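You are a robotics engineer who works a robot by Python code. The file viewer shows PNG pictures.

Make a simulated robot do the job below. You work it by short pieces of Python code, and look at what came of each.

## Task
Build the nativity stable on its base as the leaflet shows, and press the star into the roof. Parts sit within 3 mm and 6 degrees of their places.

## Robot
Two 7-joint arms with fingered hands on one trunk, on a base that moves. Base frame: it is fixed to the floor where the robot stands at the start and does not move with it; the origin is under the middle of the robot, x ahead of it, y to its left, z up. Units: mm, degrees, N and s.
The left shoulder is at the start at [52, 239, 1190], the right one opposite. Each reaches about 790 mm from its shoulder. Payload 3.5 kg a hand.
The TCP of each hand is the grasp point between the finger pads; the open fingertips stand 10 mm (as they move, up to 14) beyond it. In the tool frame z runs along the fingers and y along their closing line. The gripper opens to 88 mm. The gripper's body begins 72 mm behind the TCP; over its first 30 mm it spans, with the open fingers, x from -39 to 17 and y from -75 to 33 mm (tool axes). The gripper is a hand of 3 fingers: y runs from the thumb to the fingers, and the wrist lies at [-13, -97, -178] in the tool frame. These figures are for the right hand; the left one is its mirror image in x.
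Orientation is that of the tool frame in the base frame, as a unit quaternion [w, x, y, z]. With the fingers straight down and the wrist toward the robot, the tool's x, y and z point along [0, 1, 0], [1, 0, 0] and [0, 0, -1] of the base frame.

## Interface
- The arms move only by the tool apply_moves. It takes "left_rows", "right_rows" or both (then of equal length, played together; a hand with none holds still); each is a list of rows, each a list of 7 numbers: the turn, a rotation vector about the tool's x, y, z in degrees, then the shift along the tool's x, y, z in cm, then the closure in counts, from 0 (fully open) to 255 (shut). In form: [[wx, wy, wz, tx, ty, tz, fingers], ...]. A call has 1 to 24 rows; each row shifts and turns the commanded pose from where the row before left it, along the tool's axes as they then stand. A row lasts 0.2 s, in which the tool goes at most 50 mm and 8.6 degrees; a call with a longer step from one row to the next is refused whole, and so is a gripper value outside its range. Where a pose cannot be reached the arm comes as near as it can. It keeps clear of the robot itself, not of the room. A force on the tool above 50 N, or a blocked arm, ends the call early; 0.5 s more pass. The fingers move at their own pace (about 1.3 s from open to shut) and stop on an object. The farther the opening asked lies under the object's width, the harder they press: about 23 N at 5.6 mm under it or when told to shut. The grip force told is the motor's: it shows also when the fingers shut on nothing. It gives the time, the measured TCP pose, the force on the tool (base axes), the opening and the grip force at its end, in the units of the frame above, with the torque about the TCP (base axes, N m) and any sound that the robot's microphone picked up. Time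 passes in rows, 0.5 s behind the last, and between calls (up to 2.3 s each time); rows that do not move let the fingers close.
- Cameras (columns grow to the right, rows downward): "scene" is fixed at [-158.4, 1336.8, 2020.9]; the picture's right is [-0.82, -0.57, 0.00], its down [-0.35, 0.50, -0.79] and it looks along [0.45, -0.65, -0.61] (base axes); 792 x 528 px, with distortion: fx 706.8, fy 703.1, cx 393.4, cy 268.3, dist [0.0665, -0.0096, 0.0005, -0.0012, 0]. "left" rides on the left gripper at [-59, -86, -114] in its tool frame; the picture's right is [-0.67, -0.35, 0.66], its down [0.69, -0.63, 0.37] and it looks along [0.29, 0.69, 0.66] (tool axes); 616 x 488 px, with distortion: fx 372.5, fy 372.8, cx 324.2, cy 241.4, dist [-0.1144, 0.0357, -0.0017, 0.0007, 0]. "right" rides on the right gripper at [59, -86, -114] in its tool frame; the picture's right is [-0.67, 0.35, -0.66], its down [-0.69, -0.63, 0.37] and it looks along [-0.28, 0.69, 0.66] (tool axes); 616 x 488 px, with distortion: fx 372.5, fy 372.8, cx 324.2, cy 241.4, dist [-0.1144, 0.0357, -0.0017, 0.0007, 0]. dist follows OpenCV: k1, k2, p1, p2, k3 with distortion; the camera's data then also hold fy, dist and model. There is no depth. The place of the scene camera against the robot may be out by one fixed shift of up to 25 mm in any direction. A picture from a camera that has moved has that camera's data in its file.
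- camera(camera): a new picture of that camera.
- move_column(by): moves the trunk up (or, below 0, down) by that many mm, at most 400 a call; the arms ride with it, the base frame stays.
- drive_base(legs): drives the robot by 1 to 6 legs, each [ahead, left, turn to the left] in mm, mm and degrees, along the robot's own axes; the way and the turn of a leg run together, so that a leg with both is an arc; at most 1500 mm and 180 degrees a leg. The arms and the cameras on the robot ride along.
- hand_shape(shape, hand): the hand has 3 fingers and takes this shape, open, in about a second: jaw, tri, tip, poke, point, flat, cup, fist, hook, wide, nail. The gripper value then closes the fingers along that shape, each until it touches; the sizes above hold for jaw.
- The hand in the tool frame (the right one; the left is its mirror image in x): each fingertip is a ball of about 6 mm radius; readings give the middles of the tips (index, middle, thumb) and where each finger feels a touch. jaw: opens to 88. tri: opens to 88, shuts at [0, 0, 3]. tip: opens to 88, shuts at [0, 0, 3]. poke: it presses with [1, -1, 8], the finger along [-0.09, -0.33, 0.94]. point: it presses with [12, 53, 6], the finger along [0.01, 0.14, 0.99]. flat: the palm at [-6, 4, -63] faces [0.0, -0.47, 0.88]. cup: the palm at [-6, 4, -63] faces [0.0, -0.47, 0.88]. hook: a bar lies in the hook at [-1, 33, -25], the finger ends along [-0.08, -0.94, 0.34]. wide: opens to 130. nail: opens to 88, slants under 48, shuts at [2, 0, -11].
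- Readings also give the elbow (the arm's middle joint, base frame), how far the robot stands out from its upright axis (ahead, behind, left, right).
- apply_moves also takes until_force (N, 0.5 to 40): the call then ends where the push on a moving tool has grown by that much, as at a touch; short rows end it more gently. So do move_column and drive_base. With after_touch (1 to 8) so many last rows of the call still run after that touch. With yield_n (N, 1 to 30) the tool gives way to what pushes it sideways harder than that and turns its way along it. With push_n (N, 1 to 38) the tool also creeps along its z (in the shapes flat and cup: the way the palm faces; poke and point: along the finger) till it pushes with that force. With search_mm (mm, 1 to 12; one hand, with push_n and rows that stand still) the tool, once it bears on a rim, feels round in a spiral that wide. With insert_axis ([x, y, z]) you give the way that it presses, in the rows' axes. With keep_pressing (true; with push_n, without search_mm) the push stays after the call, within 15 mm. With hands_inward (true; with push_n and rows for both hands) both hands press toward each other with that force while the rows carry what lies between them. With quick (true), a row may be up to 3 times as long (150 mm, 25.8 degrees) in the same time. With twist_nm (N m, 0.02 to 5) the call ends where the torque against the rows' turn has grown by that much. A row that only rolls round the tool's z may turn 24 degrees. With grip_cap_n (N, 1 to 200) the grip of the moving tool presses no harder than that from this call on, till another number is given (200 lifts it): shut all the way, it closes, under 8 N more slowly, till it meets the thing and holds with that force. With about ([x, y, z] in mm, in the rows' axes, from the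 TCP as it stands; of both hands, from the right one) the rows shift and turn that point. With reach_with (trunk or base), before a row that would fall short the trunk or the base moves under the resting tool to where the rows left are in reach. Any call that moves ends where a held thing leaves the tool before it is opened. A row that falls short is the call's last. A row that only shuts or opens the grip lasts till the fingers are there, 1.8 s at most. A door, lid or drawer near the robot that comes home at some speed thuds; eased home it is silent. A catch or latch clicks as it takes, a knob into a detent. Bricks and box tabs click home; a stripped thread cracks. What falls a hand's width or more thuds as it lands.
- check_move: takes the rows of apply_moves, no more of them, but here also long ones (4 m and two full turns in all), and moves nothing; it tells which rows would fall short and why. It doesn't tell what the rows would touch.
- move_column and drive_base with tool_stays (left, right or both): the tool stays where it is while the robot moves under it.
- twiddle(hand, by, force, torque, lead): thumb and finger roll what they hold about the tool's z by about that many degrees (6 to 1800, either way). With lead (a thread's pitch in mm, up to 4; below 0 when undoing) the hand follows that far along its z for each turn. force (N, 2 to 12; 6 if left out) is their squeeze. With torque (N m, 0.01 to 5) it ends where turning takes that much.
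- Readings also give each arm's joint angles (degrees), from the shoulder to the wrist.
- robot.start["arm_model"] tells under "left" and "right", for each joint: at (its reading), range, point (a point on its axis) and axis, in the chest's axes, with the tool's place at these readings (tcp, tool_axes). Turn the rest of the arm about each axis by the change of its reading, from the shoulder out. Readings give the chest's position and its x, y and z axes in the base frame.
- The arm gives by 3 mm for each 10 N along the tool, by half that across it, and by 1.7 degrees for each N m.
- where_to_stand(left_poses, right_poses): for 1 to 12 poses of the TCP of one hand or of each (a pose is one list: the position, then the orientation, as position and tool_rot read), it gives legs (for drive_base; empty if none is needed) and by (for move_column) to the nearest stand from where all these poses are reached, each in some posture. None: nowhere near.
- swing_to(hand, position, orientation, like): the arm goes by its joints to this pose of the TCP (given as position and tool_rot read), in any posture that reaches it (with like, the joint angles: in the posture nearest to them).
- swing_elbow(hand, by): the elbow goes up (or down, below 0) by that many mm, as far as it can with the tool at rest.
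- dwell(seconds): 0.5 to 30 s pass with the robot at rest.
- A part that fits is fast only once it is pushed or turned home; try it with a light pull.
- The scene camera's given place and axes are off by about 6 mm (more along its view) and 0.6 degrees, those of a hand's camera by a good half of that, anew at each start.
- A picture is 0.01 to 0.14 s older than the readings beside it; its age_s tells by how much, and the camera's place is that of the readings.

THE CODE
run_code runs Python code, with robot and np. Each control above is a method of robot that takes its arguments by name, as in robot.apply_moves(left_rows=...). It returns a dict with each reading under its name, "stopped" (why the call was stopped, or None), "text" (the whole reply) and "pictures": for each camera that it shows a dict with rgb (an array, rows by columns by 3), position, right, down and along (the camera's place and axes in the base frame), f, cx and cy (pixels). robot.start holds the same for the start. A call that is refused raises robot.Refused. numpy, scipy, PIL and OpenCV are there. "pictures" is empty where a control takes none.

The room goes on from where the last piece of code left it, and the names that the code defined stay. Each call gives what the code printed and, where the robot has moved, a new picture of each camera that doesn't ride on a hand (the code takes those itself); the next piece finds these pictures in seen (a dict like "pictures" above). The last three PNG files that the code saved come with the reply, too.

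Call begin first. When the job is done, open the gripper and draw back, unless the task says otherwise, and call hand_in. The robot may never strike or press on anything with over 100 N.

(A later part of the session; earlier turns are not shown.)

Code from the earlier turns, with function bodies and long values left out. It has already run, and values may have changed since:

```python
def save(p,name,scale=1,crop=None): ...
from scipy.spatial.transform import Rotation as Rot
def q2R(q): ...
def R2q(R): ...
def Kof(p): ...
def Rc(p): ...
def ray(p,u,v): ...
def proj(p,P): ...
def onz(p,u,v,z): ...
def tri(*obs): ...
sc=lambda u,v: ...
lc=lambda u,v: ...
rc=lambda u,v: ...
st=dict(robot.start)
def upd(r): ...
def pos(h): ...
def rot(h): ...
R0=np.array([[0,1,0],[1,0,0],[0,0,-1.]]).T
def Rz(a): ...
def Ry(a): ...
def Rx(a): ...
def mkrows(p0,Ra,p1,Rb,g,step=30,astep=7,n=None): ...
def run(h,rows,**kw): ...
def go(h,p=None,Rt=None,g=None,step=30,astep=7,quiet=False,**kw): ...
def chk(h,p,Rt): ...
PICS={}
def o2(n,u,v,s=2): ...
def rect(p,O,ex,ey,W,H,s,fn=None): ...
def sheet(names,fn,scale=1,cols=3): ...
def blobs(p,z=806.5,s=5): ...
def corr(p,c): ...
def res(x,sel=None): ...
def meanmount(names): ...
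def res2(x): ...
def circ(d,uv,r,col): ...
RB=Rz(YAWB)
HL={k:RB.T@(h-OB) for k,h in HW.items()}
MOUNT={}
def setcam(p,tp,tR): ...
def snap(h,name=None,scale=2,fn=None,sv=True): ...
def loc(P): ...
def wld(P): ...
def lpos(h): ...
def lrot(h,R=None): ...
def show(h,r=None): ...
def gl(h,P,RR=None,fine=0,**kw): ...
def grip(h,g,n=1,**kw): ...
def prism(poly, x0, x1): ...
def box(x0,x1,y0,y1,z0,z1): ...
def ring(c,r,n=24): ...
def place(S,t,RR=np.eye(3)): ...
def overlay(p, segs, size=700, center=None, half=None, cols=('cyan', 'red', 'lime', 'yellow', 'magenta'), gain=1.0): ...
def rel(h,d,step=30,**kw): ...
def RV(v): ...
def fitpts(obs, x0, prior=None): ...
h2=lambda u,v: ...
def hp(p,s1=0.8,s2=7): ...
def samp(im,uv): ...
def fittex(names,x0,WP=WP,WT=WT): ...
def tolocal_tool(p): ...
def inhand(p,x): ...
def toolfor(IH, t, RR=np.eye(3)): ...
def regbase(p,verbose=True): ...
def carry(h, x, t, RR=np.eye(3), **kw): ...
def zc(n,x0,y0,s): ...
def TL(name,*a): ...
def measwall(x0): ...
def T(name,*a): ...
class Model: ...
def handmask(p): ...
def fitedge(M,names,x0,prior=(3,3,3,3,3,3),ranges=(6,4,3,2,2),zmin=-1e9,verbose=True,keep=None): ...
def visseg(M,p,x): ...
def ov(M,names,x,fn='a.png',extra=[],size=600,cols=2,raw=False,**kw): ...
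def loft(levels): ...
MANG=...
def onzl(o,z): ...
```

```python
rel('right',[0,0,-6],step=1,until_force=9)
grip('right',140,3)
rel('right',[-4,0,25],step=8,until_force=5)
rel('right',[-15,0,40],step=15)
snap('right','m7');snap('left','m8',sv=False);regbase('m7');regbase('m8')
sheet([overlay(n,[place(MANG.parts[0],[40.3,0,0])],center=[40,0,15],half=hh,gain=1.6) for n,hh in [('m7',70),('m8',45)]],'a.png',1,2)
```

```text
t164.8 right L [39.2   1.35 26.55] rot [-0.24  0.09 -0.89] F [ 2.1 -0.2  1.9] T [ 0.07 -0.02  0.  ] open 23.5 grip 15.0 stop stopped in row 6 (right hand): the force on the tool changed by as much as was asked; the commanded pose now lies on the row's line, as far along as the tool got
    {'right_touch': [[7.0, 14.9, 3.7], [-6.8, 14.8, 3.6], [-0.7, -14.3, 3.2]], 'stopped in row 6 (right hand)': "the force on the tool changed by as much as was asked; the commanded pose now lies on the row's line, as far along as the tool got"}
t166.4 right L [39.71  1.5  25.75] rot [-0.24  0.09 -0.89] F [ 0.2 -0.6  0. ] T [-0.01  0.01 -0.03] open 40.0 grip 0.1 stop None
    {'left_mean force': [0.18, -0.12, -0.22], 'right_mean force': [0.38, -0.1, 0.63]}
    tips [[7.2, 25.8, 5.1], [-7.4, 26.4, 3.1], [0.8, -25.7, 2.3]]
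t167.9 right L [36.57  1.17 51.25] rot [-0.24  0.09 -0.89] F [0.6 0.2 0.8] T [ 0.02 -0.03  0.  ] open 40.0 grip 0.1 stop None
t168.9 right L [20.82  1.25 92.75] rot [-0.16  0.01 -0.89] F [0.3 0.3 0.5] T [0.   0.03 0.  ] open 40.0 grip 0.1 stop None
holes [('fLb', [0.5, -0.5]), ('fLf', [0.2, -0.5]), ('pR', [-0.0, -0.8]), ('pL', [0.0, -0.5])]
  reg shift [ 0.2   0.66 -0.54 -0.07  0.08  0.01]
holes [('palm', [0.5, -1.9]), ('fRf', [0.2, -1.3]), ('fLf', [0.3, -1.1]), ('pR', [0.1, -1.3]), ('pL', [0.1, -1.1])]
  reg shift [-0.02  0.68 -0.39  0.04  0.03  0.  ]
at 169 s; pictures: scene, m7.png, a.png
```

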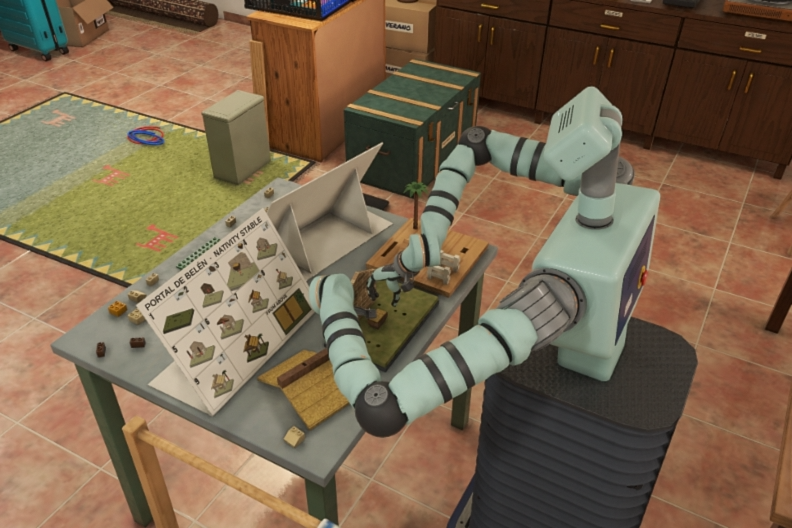

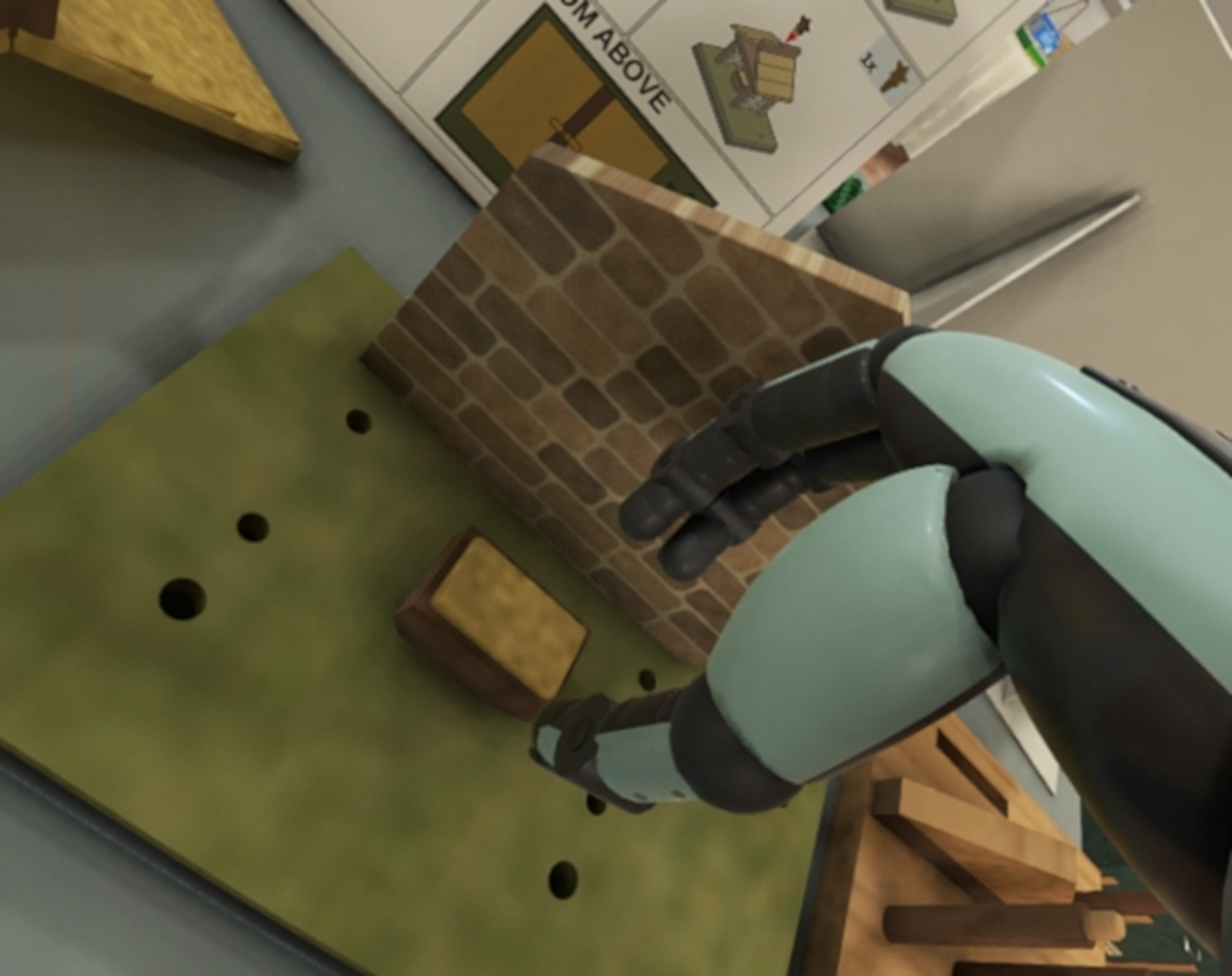

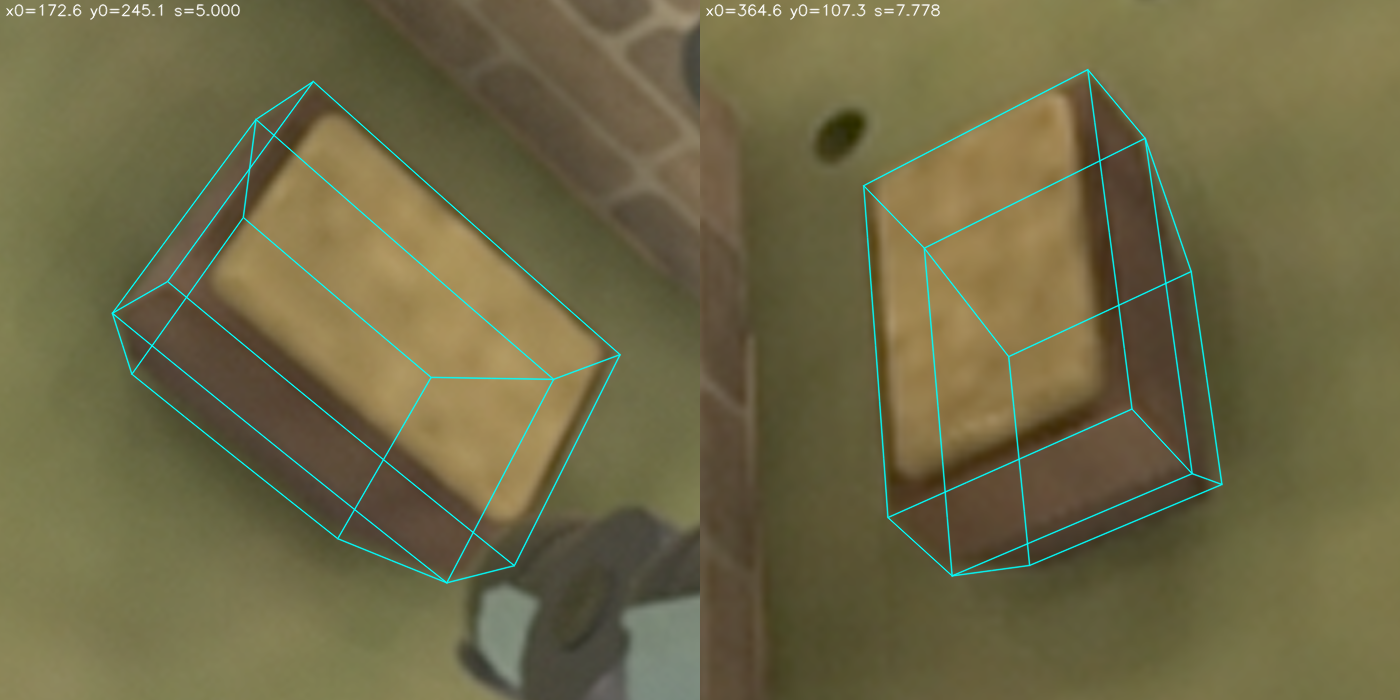

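```python
T('post top NL',('m3',106,151),('m2',136,157))
T('post top NR',('m3',183,223),('m2',178,198))
T('post top FR',('m3',242,186),('m2',208,182),('m0',52,419))
T('post top FL',('m3',178,123),('m2',172,146),('m0',9,385))
T('far post FR',('m3',437,95),('m2',330,141),('m0',202,320))
T('far post FL',('m3',390,43),('m2',301,111),('m0',168,288))
T('foot NR',('m3',113,402),('m2',111,335))
T('foot NL',('m3',62,357),('m2',75,304))
T('rail end top L',('m3',82,196),('m2',118,183))
T('rail end bot L',('m3',73,243),('m2',105,215))
T('rail2 end top L',('m3',62,292),('m2',90,250))
T('rail2 end bot L',('m3',56,327),('m2',79,275))
for P,RR in [([-11,-239,120],Rz(90)@Rx(0)),([-11,-239,40],Rz(90)),([-11,-299,40],Rz(90)),([50,66,45],Ry(-15)@Rz(90)),([50,-66,45],Ry(-15)@Rz(90))]:
    chk('right',wld(P),RB@RR@R0)
```

```text
post top NL      L [ -40.47 -294.17   45.56]  e [0.13 0.13]
post top NR      L [ -39.61 -305.5    44.69]  e [0.23 0.23]
post top FR      L [ -28.38 -304.7    44.52]  e [0.23 0.7  0.49]
post top FL      L [ -28.94 -293.82   45.09]  e [0.26 0.3  0.07]
far post FR      L [  18.64 -305.6    45.68]  e [0.26 0.53 0.43]
far post FL      L [  18.75 -294.08   45.7 ]  e [0.24 0.21 0.04]
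foot NR          L [ -40.33 -305.6    -5.23]  e [0.16 0.16]
foot NL          L [ -40.19 -294.49   -5.74]  e [0.06 0.06]
rail end top L   L [ -43.04 -294.45   38.78]  e [0.14 0.14]
rail end bot L   L [ -42.6  -294.29   28.24]  e [0.09 0.09]
rail2 end top L  L [ -42.83 -294.37   16.39]  e [0.06 0.06]
rail2 end bot L  L [ -43.35 -294.74    7.68]  e [0.22 0.22]
every row is in reach
right fingertips at the last pose, as now bent (base frame): [[554.0, 57.0, 918.0], [568.0, 58.0, 919.0], [565.0, 5.0, 920.0]]
every row is in reach
right fingertips at the last pose, as now bent (base frame): [[554.0, 57.0, 838.0], [568.0, 58.0, 839.0], [565.0, 6.0, 840.0]]
every row is in reach
right fingertips at the last pose, as now bent (base frame): [[558.0, -3.0, 838.0], [572.0, -2.0, 839.0], [570.0, -54.0, 840.0]]
every row is in reach
right fingertips at the last pose, as now bent (base frame): [[590.0, 366.0, 843.0], [604.0, 367.0, 848.0], [601.0, 315.0, 847.0]]
every row is in reach
right fingertips at the last pose, as now bent (base frame): [[601.0, 235.0, 843.0], [614.0, 236.0, 847.0], [612.0, 183.0, 846.0]]
at 169 s; pictures: scene
```

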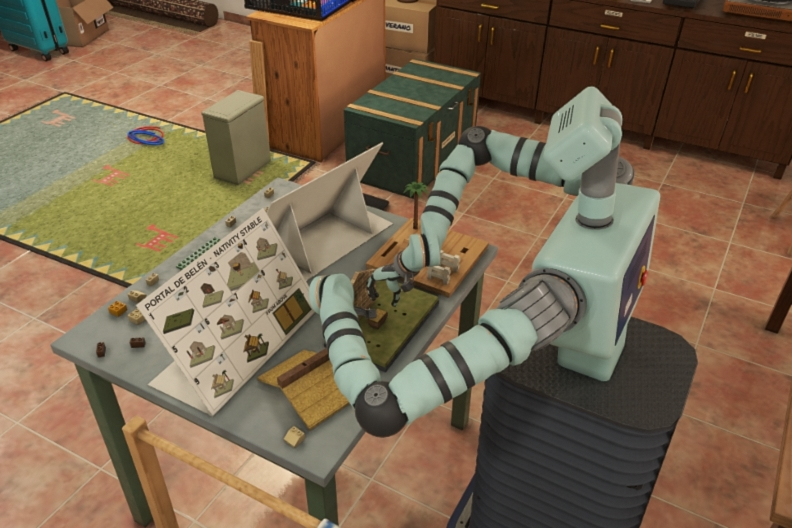

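```python
def cyl(c,r,z0,z1,n=12): 
    a=np.linspace(0,2*np.pi,n,endpoint=False);S=[]
    for i in range(n):
        p=[c[0]+r*np.cos(a[i]),c[1]+r*np.sin(a[i])];q=[c[0]+r*np.cos(a[(i+1)%n]),c[1]+r*np.sin(a[(i+1)%n])]
        S+=[([*p,z0],[*q,z0]),([*p,z1],[*q,z1])]
    return np.array(S,float)
FENCE=Model([box(-29.8,-18.6,-5.6,5.6,0,51),box(18.6,29.8,-5.6,5.6,0,51),box(-32.4,32.4,-5.2,5.2,33.8,44.6),box(-32.4,32.4,-5.2,5.2,13.2,22.2)])
xf2=fitedge(FENCE,['m0','m2','m3','t2','t0','w1'],[-10.6,-299.6,-5.6,0,0,0])
xf1=fitedge(FENCE,['t2','t0','w1'],[-10.6,-239.6,-5.6,0,0,0])
gl('right',[0,-60,150],g=160)
RF=Ry(-12)@Rz(90)
gl('right',[-11,-200,150],Rz(45))
gl('right',[-11.2,-239.6,90],RF,fine=1)
print(st['right_joint angles'],st['right_elbow'])
snap('right','f0')
xf1=fitedge(FENCE,['f0','t2','t0','w1'],xf1)
ov(FENCE,['f0','t0','w1','t2'],xf1)
```

```text
edge [ -10.72 -300.14   -5.04   -0.5     0.21   -0.12] n [161, 226, 201, 217, 230, 181] mad 0.53
edge [ -10.52 -239.73   -4.52   -0.15   -0.29   -0.11] n [141, 224, 235] mad 0.58
t170.1 right L [ -0.57 -60.41 149.05] rot [ 0.25  0.07 -0.24] F [ 0.6 -1.1  0.5] T [-0.02 -0.02  0.02] open 33.6 grip 0.1 stop None
t172.5 right L [ -11.98 -198.14  150.15] rot [ 0.    0.   44.84] F [-0.3  0.3  0.3] T [ 0.02  0.03 -0.01] open 34.0 grip 0.0 stop None
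t174.9 right L [ -11.82 -240.82   89.85] rot [-9.51 -9.06 89.92] F [ 0.1  0.3 -0.4] T [-0.   -0.03  0.  ] open 34.0 grip 0.0 stop None
[81.4, 75.9, -100.5, 110.9, 126.2, -29.7, -60.3] [390.8, -254.7, 1225.6]
edge [ -10.29 -239.9    -4.67   -0.21   -0.46   -0.17] n [165, 143, 220, 235] mad 0.56
at 175 s; pictures: scene, f0.png, a.png
```

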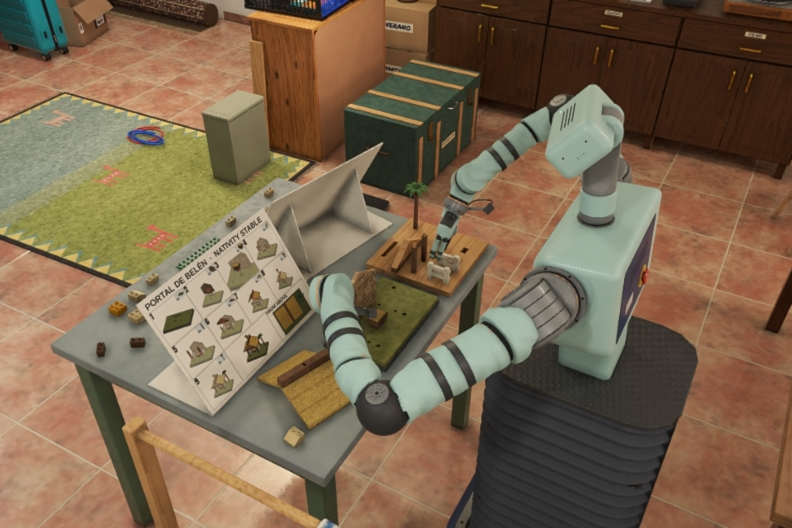

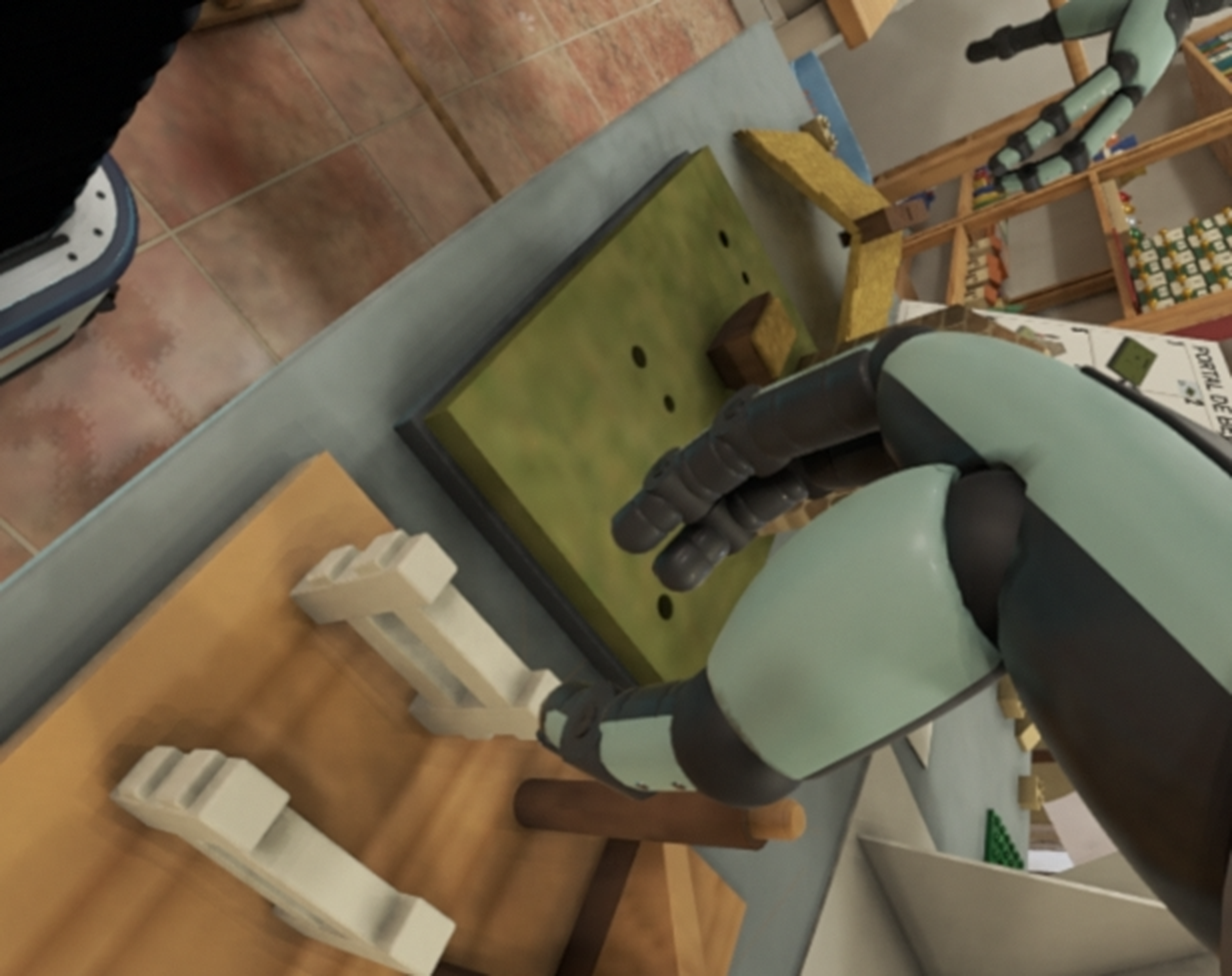

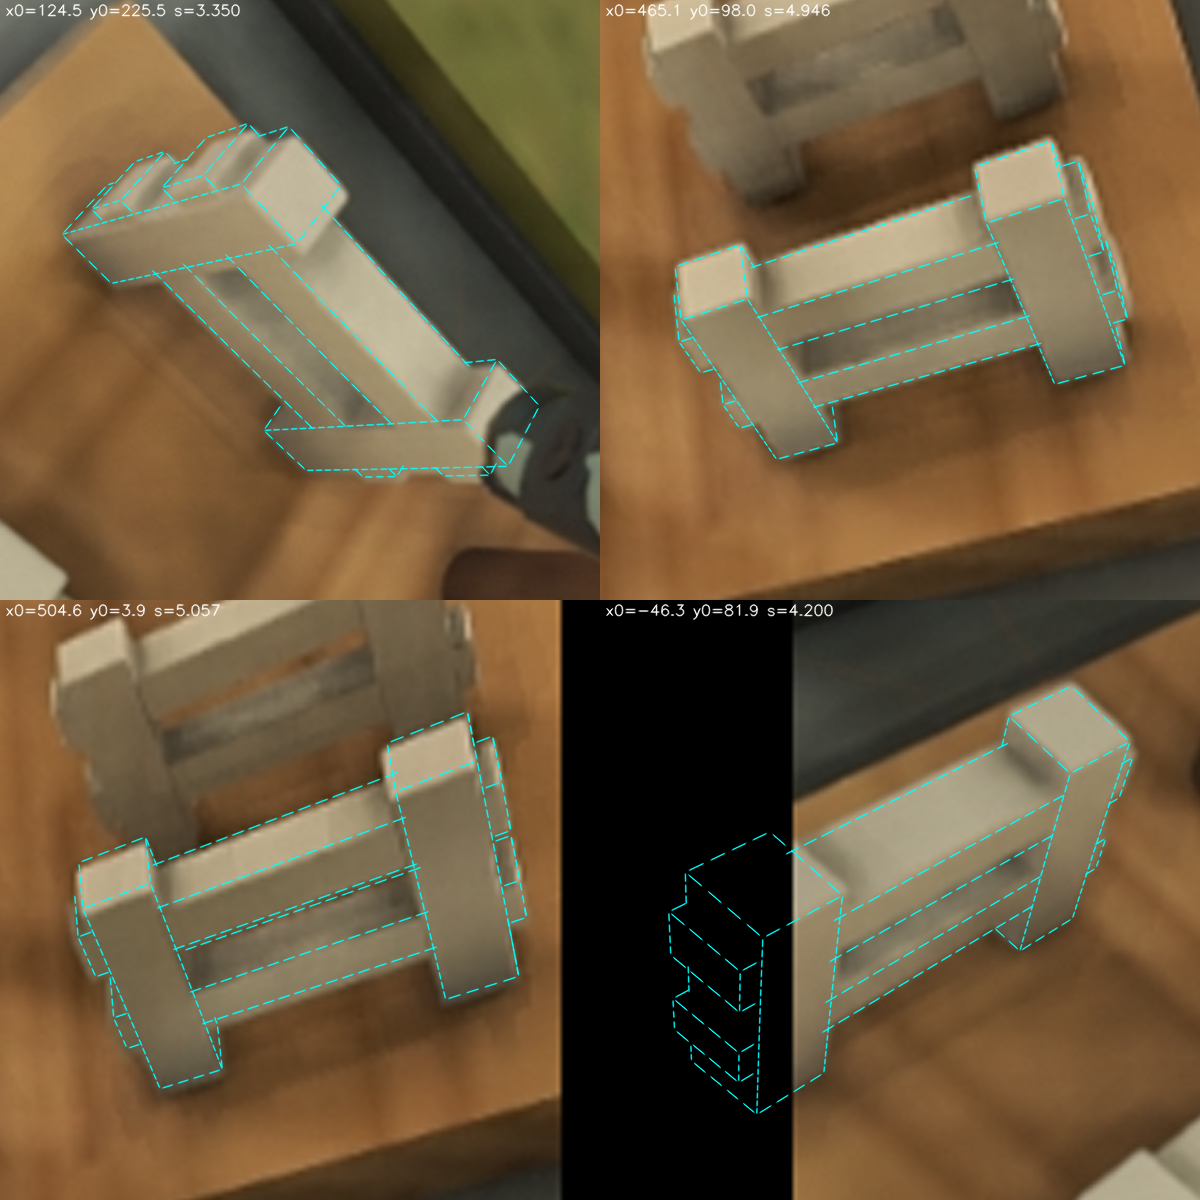

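```python
gl('right',[-11,-239.8,60],RF,g=175,fine=1)
gl('right',[-11,-239.8,37.3],RF,until_force=4)
snap('right','f1',sv=False)
x_=fitedge(FENCE,['f1'],xf1,prior=(2,2,.5,.3,.3,.3));print(loc(PICS['f1']['tp']))
grip('right',212,2)
grip('right',255,3,grip_cap_n=15)
rel('right',[0,0,18],step=3,until_force=8)
rel('right',[0,0,25],step=10)
p=snap('right','f2')
x_=fitedge(FENCE,['f2'],x_+[0,0,loc(p['tp'])[2]-loc(PICS['f1']['tp'])[2],0,0,0],prior=(2,2,1,3,3,3))
IH=inhand(p,x_);print(IH[0],np.degrees(Rot.from_matrix(RF@R0@IH[1]).as_rotvec()))
ov(FENCE,['f2'],x_,gain=1.2,raw=True)
```

```text
t176.3 right L [ -10.85 -241.2    61.55] rot [-9.17 -9.43 89.92] F [-0.4 -0.3 -0.5] T [ 0.    0.02 -0.01] open 27.3 grip 0.1 stop None
t177.6 right L [ -10.54 -241.13   38.35] rot [-9.8  -9.49 89.33] F [0.6 1.1 0.1] T [-0.03  0.   -0.01] open 27.2 grip 0.0 stop None
edge [  -9.83 -240.43   -4.63   -0.97    0.74    1.24] n [151] mad 0.47
[ -10.45 -240.78   38.03]
t179.0 right L [ -10.75 -241.21   38.25] rot [-9.8  -9.49 89.33] F [ 0.9 -0.2  0.2] T [-0.01  0.05  0.  ] open 13.2 grip 0.1 stop None
    {'left_mean force': [-0.09, 0.17, 0.02], 'right_mean force': [-0.11, -0.09, -0.11]}
    tips [[7.2, 12.8, 4.5], [-7.0, 13.2, 3.0], [-0.5, -15.2, 2.2]]
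t180.4 right L [ -10.84 -241.1    38.25] rot [-9.8  -9.49 89.33] F [-1.   0.5  0.7] T [0.02 0.03 0.03] open 4.7 grip 15.2 stop None
    {'left_mean force': [-0.07, -0.14, 0.09], 'right_mean force': [-0.2, 0.19, 0.16], 'right_touch': [[7.6, 4.5, 3.3], [-8.0, 5.1, 3.1], [0.2, -6.0, 2.3]]}
    tips [[7.0, 8.2, 3.6], [-7.5, 9.2, 3.0], [0.1, -10.6, 2.4]]
t182.1 right L [ -11.62 -239.73   55.45] rot [-9.69 -9.4  89.33] F [-0.9 -0.   0.5] T [-0.01  0.    0.03] open 4.4 grip 14.7 stop None
    {'right_touch': [[8.1, 4.9, 4.4], [-8.3, 5.3, 3.2], [0.4, -6.0, 2.2]]}
t183.1 right L [ -12.09 -239.39   82.45] rot [-9.8  -9.49 89.33] F [-0.1 -0.1  0.5] T [-0.01  0.01  0.01] open 4.6 grip 15.0 stop None
    {'right_touch': [[8.3, 5.3, 4.2], [-7.3, 6.2, 3.2], [-0.1, -6.1, 1.8]]}
edge [ -11.73 -242.75   40.04   -1.55    0.93    3.55] n [144] mad 0.43
[ 8.44 -2.59 40.99] [-1.37  1.16  3.89]
at 183 s; pictures: scene, f2.png, a.png
```

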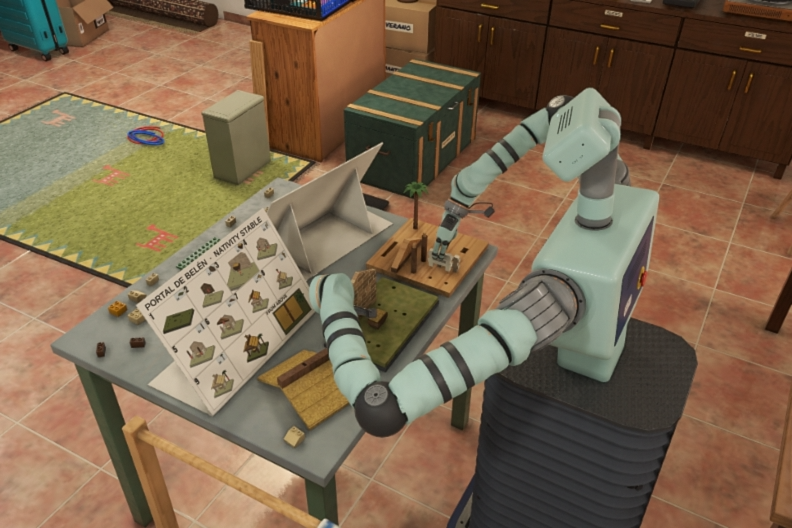

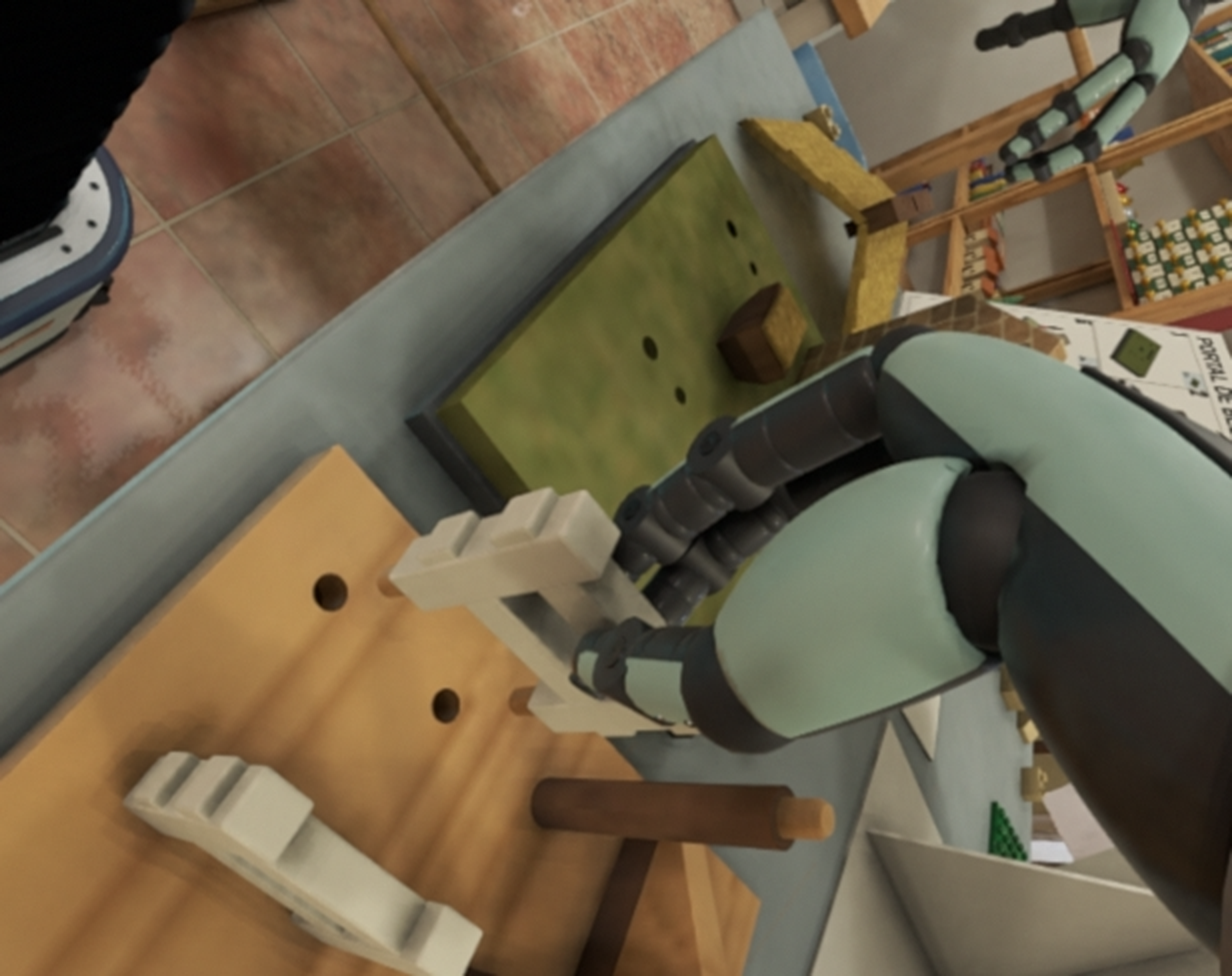

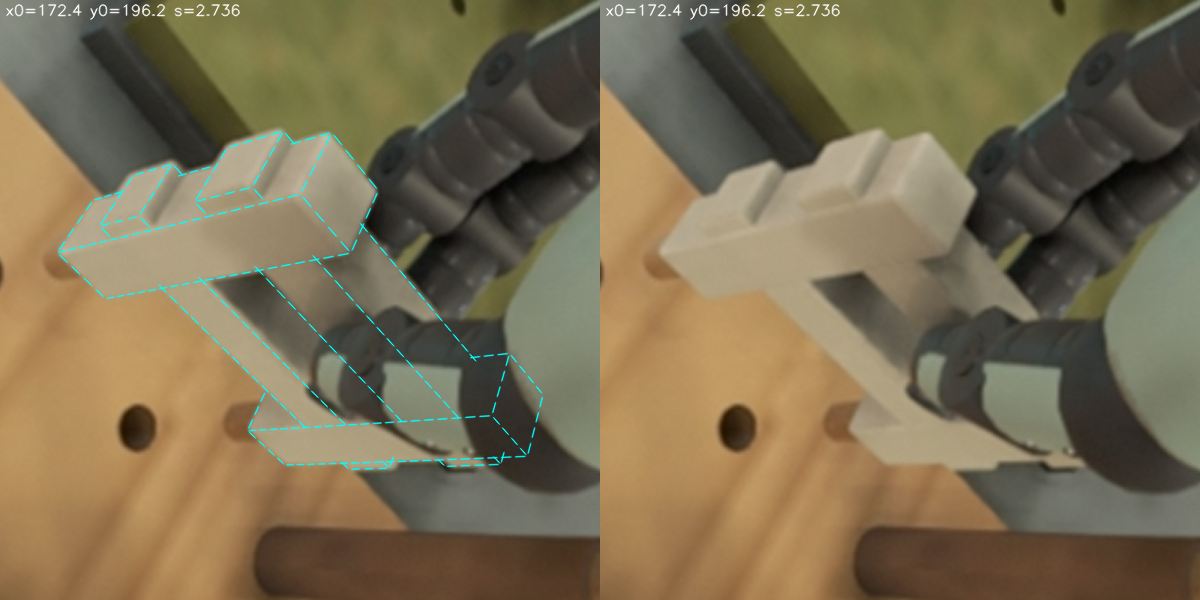

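```python
def lookpose(h,target,RR,dist,px=None):
    px=px or ((450,210) if h=='left' else (190,230))
    m=MOUNT[h];Rt=RR@R0;d=np.array([(px[0]-324.2)/372.5,(px[1]-241.4)/372.8,1]);d=Rt@m['R']@d/np.linalg.norm(d)
    cam=np.array(target,float)-d*dist;P=cam-Rt@m['t'];print('cam',cam,'tcp',P,'dir',d);return P
RL=Rz(-60)@Ry(-10)
P=lookpose('left',[50,60,10],RL,330)
gl('left',P,RL)
rel('right',[0,0,50],step=20)
gl('right',[0,-60,130],RF,step=25)
gl('right',[10,66,110],RF,step=25)
P,RR=toolfor(IH,[50.4,66.6,28]);print(P)
gl('right',P+[-20,0,5],RR,step=15)
gl('right',P,RR,until_force=3)
print(st['right_joint angles'],st['right_elbow'])
snap('right','f3');snap('left','f4');regbase('f3');regbase('f4');
```

```text
cam [-69.21 267.46 237.26] tcp [ 36.07 205.85 140.67] dir [ 0.36 -0.63 -0.69]
t183.9 left L [ 34.38 204.55 141.45] rot [ -5.59  -9.03 -60.03] F [-0.7 -0.2  0.6] T [ 0.    0.03 -0.02] open 87.7 grip 0.1 stop None
    {'right_touch': [[8.5, 5.1, 3.2], [-6.8, 5.9, 2.9], [-0.3, -6.5, 2.2]]}
t184.9 right L [ -11.15 -238.97  131.95] rot [-9.8  -9.49 89.33] F [ 0.1 -0.5 -1. ] T [ 0.01 -0.01  0.  ] open 3.7 grip 14.7 stop None
    {'right_touch': [[8.0, 5.2, 3.1], [-7.0, 5.5, 3.3], [0.2, -5.8, 2.8]]}
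t187.3 right L [ -1.   -59.57 130.05] rot [-9.25 -9.34 89.81] F [ 0.2  0.7 -0.7] T [-0.04 -0.03  0.  ] open 3.4 grip 15.0 stop None
    {'right_touch': [[7.4, 4.8, 3.9], [-7.4, 4.3, 3.2], [1.4, -6.1, 2.9]]}
t189.1 right L [ 12.94  65.79 110.75] rot [-9.34 -9.59 89.34] F [0.2 0.3 0.1] T [-0.04  0.   -0.02] open 3.4 grip 15.0 stop None
    {'right_touch': [[8.5, 5.1, 3.3], [-6.6, 4.9, 4.0], [0.7, -6.4, 2.5]]}
[49.43 68.24 69.89]
t190.2 right L [28.03 68.48 73.25] rot [ -9.24 -10.69  86.08] F [-0.3  0.3 -0.5] T [-0.   -0.02  0.03] open 3.4 grip 15.1 stop None
    {'right_touch': [[8.1, 5.8, 4.8], [-7.3, 5.0, 3.4], [1.2, -5.6, 3.2]]}
t191.6 right L [48.04 67.63 69.85] rot [ -9.78 -11.18  85.01] F [ 0.1 -0.4 -0.1] T [0.02 0.02 0.  ] open 3.4 grip 15.5 stop None
    {'right_touch': [[7.3, 5.6, 3.9], [-6.5, 5.0, 3.3], [1.2, -6.2, 2.8]]}
[100.8, 20.8, -112.9, 80.2, 97.0, -14.1, -3.3] [489.7, 19.0, 1218.5]
holes [('fLf', [1.3, 1.2]), ('pL', [1.0, 1.0])]
  reg shift [-0.72 -0.69 -0.93 -0.02  0.04 -0.04]
holes [('palm', [0.1, -1.5]), ('fRf', [-0.2, -1.3]), ('pR', [-0.1, -1.1]), ('pL', [-0.1, -1.1])]
  reg shift [ 0.17  0.73 -0.22  0.03 -0.01 -0.01]
at 192 s; pictures: scene, f3.png, f4.png
```

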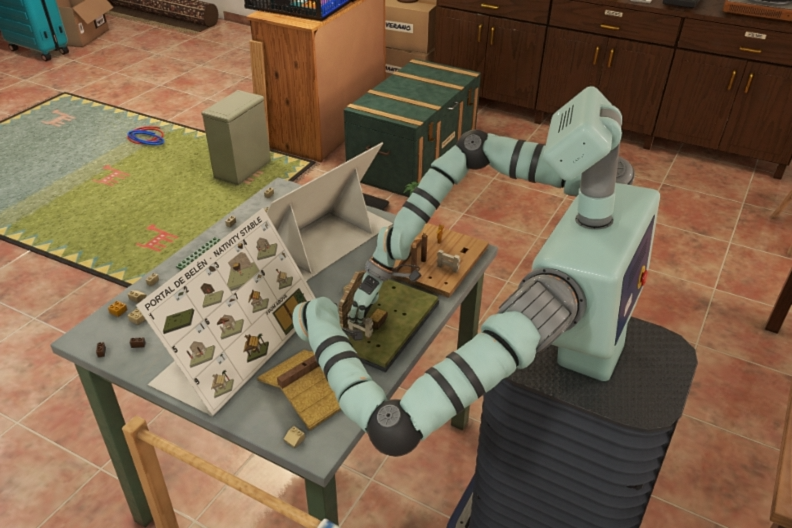

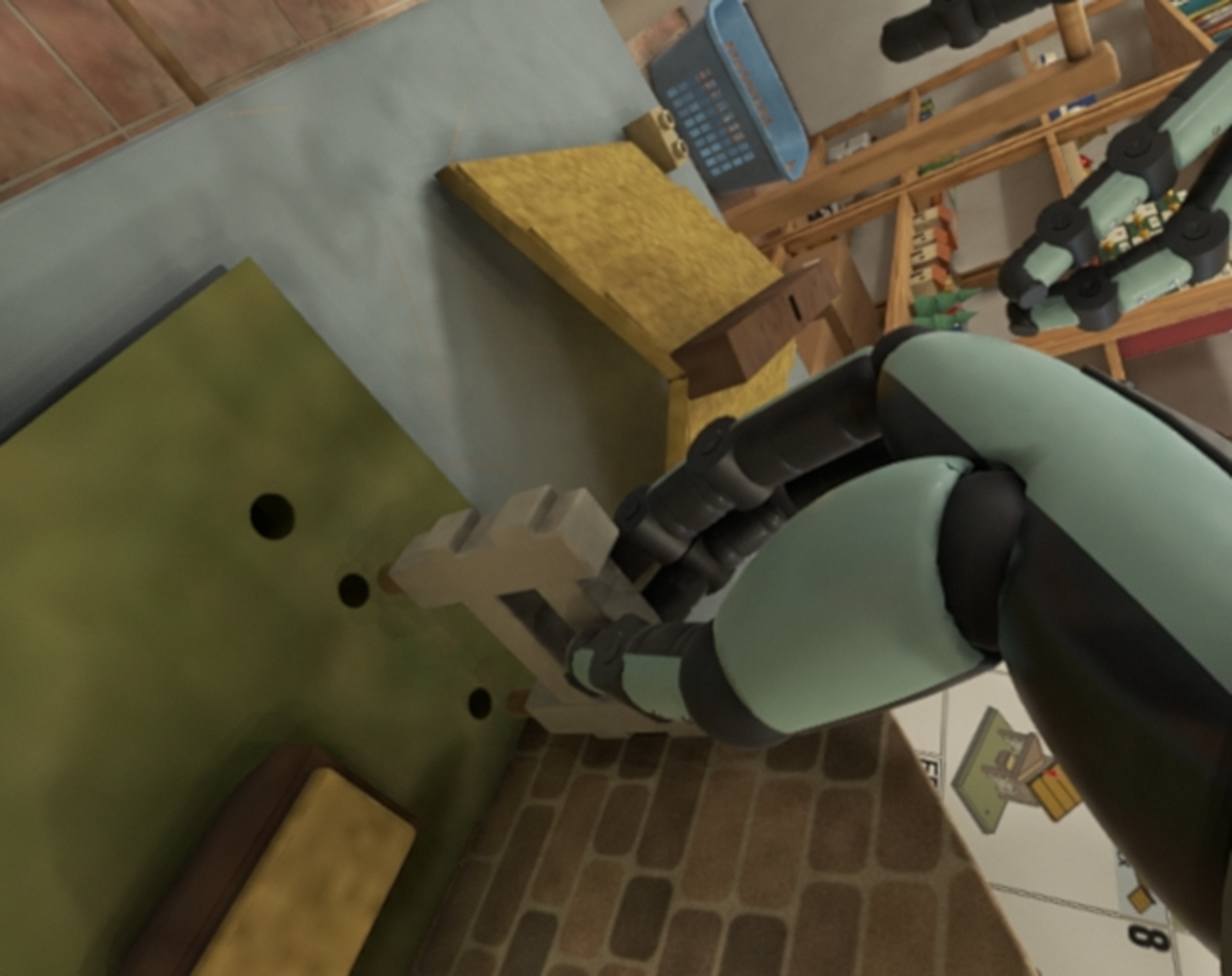

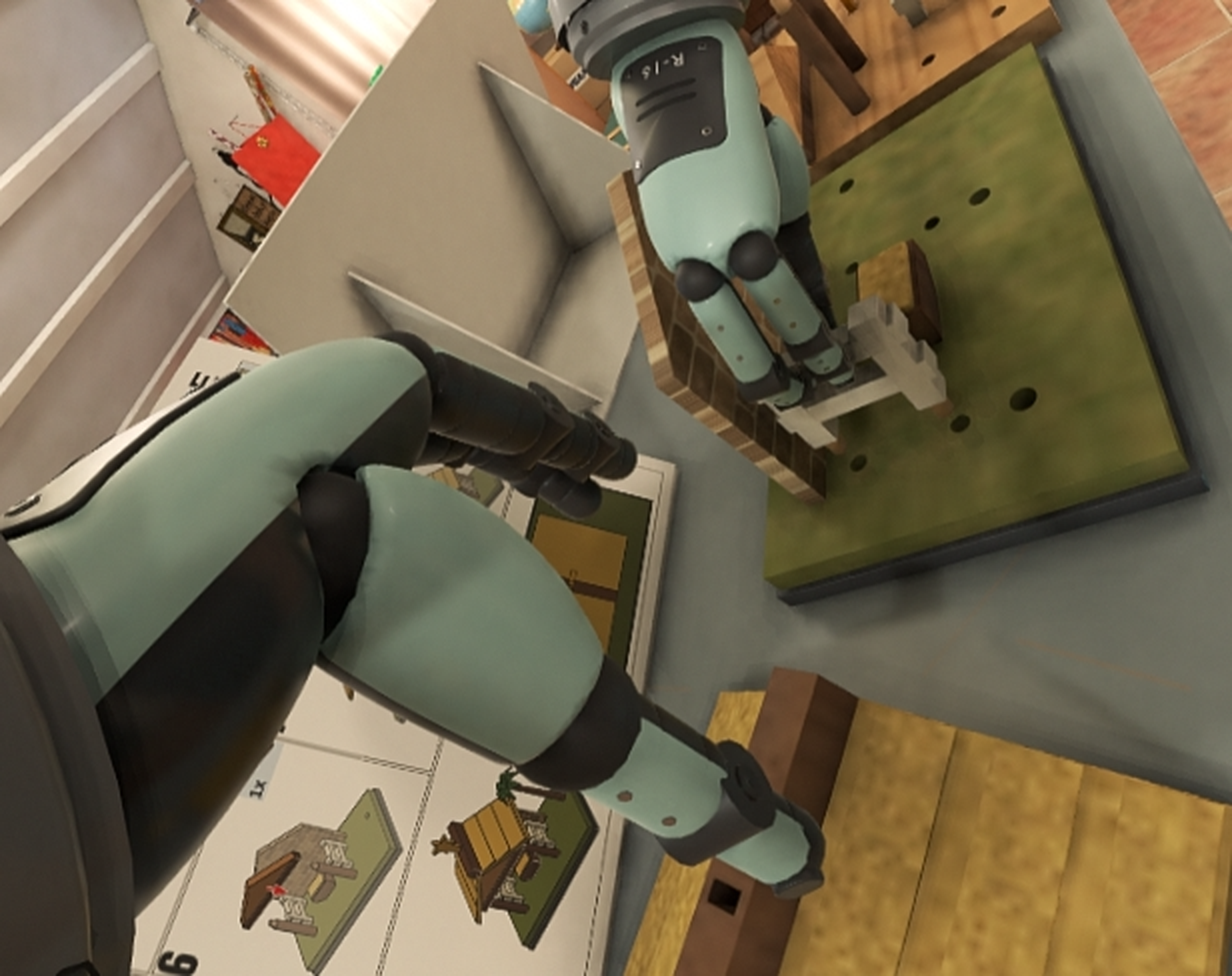

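```python
PEGS=np.concatenate([cyl([-24.2,0],3.7,-12,-12,16),cyl([24.2,0],3.7,-12,-12,16)])
def holes(*ks): return np.concatenate([ring(HL[k],4.2 if k[0]=='f' else 5.4) for k in ks])
def measfence(x0,ks,fn='a.png'):
    x=fitedge(FENCE,['f3','f4'],x0,prior=(3,3,3,3,3,3))
    print('pegs',x[:3]+RV(x[3:])@[-24.2,0,-12],x[:3]+RV(x[3:])@[24.2,0,-12],'tcp',loc(PICS['f3']['tp']))
    ov(FENCE,['f3','f4'],x,extra=[holes(*ks),place(PEGS,x[:3],RV(x[3:]))],size=700,raw=True,gain=1.5,center=None,fn=fn) if 0 else None
    c=[x[0],x[1],max(x[2]-8,0)]
    sheet([overlay(n,[visseg(FENCE,n,x),holes(*ks),place(PEGS,x[:3],RV(x[3:]))],center=c,half=hh,gain=1.5,cols=cc) for cc in (('cyan','red','lime'),()) for n,hh in (('f3',80),('f4',50))],fn,1,2)
    return x
xf=measfence([49.5,66.6,28,0,0,0],['fLf','fLb'])
```

```text
edge [49.95 66.51 25.9   0.51 -0.8  -2.55] n [162, 213] mad 0.55
pegs [25.94 67.69 13.56] [74.29 65.53 14.23] tcp [48.36 67.43 68.79]
at 192 s; pictures: a.png
```

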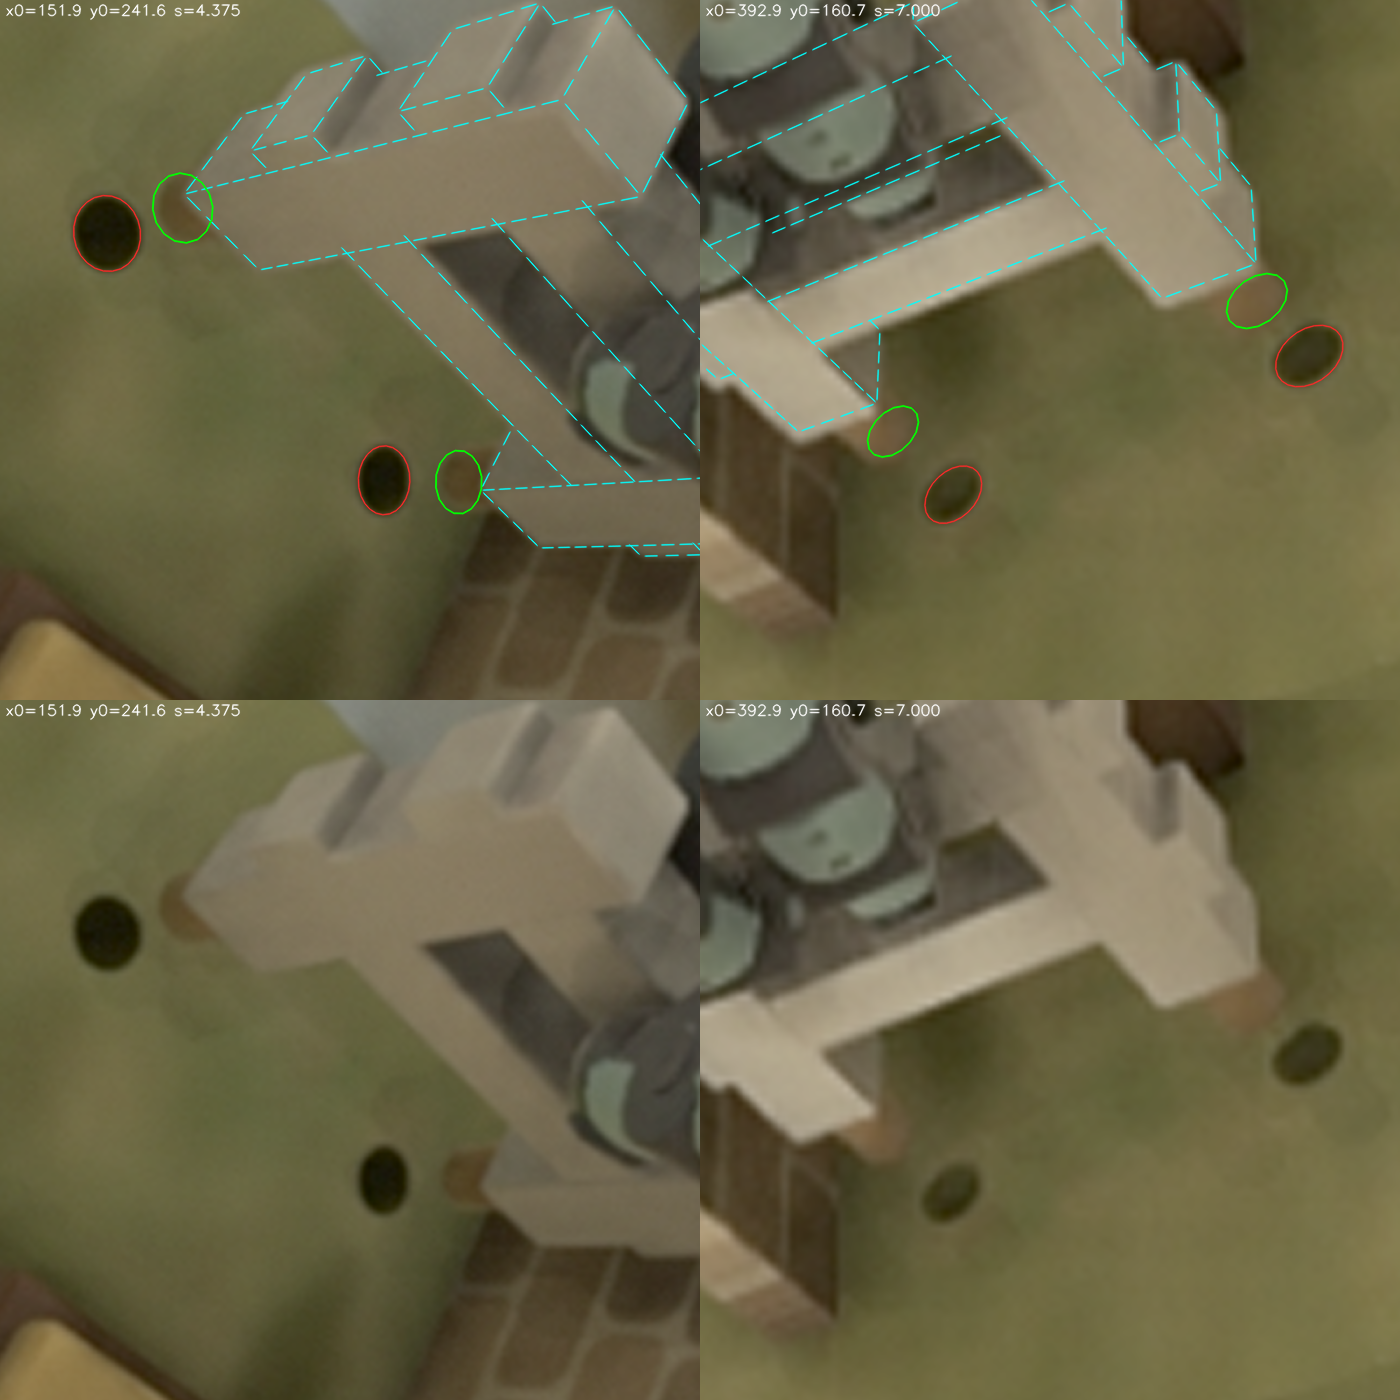

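```python
def looks(a='f3',b='f4'):
    snap('right',a,sv=False);snap('left',b,sv=False);regbase(a,0);regbase(b,0)
carry('right',xf,[50.4,66.4,16],step=4,astep=2)
looks();xf=measfence([50.4,66.4,16,0,0,0],['fLf','fLb'])
```

```text
t192.4 right L [50.41 67.22 60.15] rot [ -9.26 -10.37  87.93] F [ 0.1 -0.8 -0.1] T [-0.06  0.01 -0.03] open 3.4 grip 14.7 stop None
    {'right_touch': [[7.7, 4.3, 3.3], [-7.9, 5.1, 2.3], [1.2, -5.8, 3.2]]}
edge [50.05 66.04 15.7   0.29  0.14 -0.13] n [163, 208] mad 0.57
pegs [25.82 66.16  3.76] [74.22 66.05  3.65] tcp [48.97 66.87 59.18]
at 192 s; pictures: scene, a.png
```

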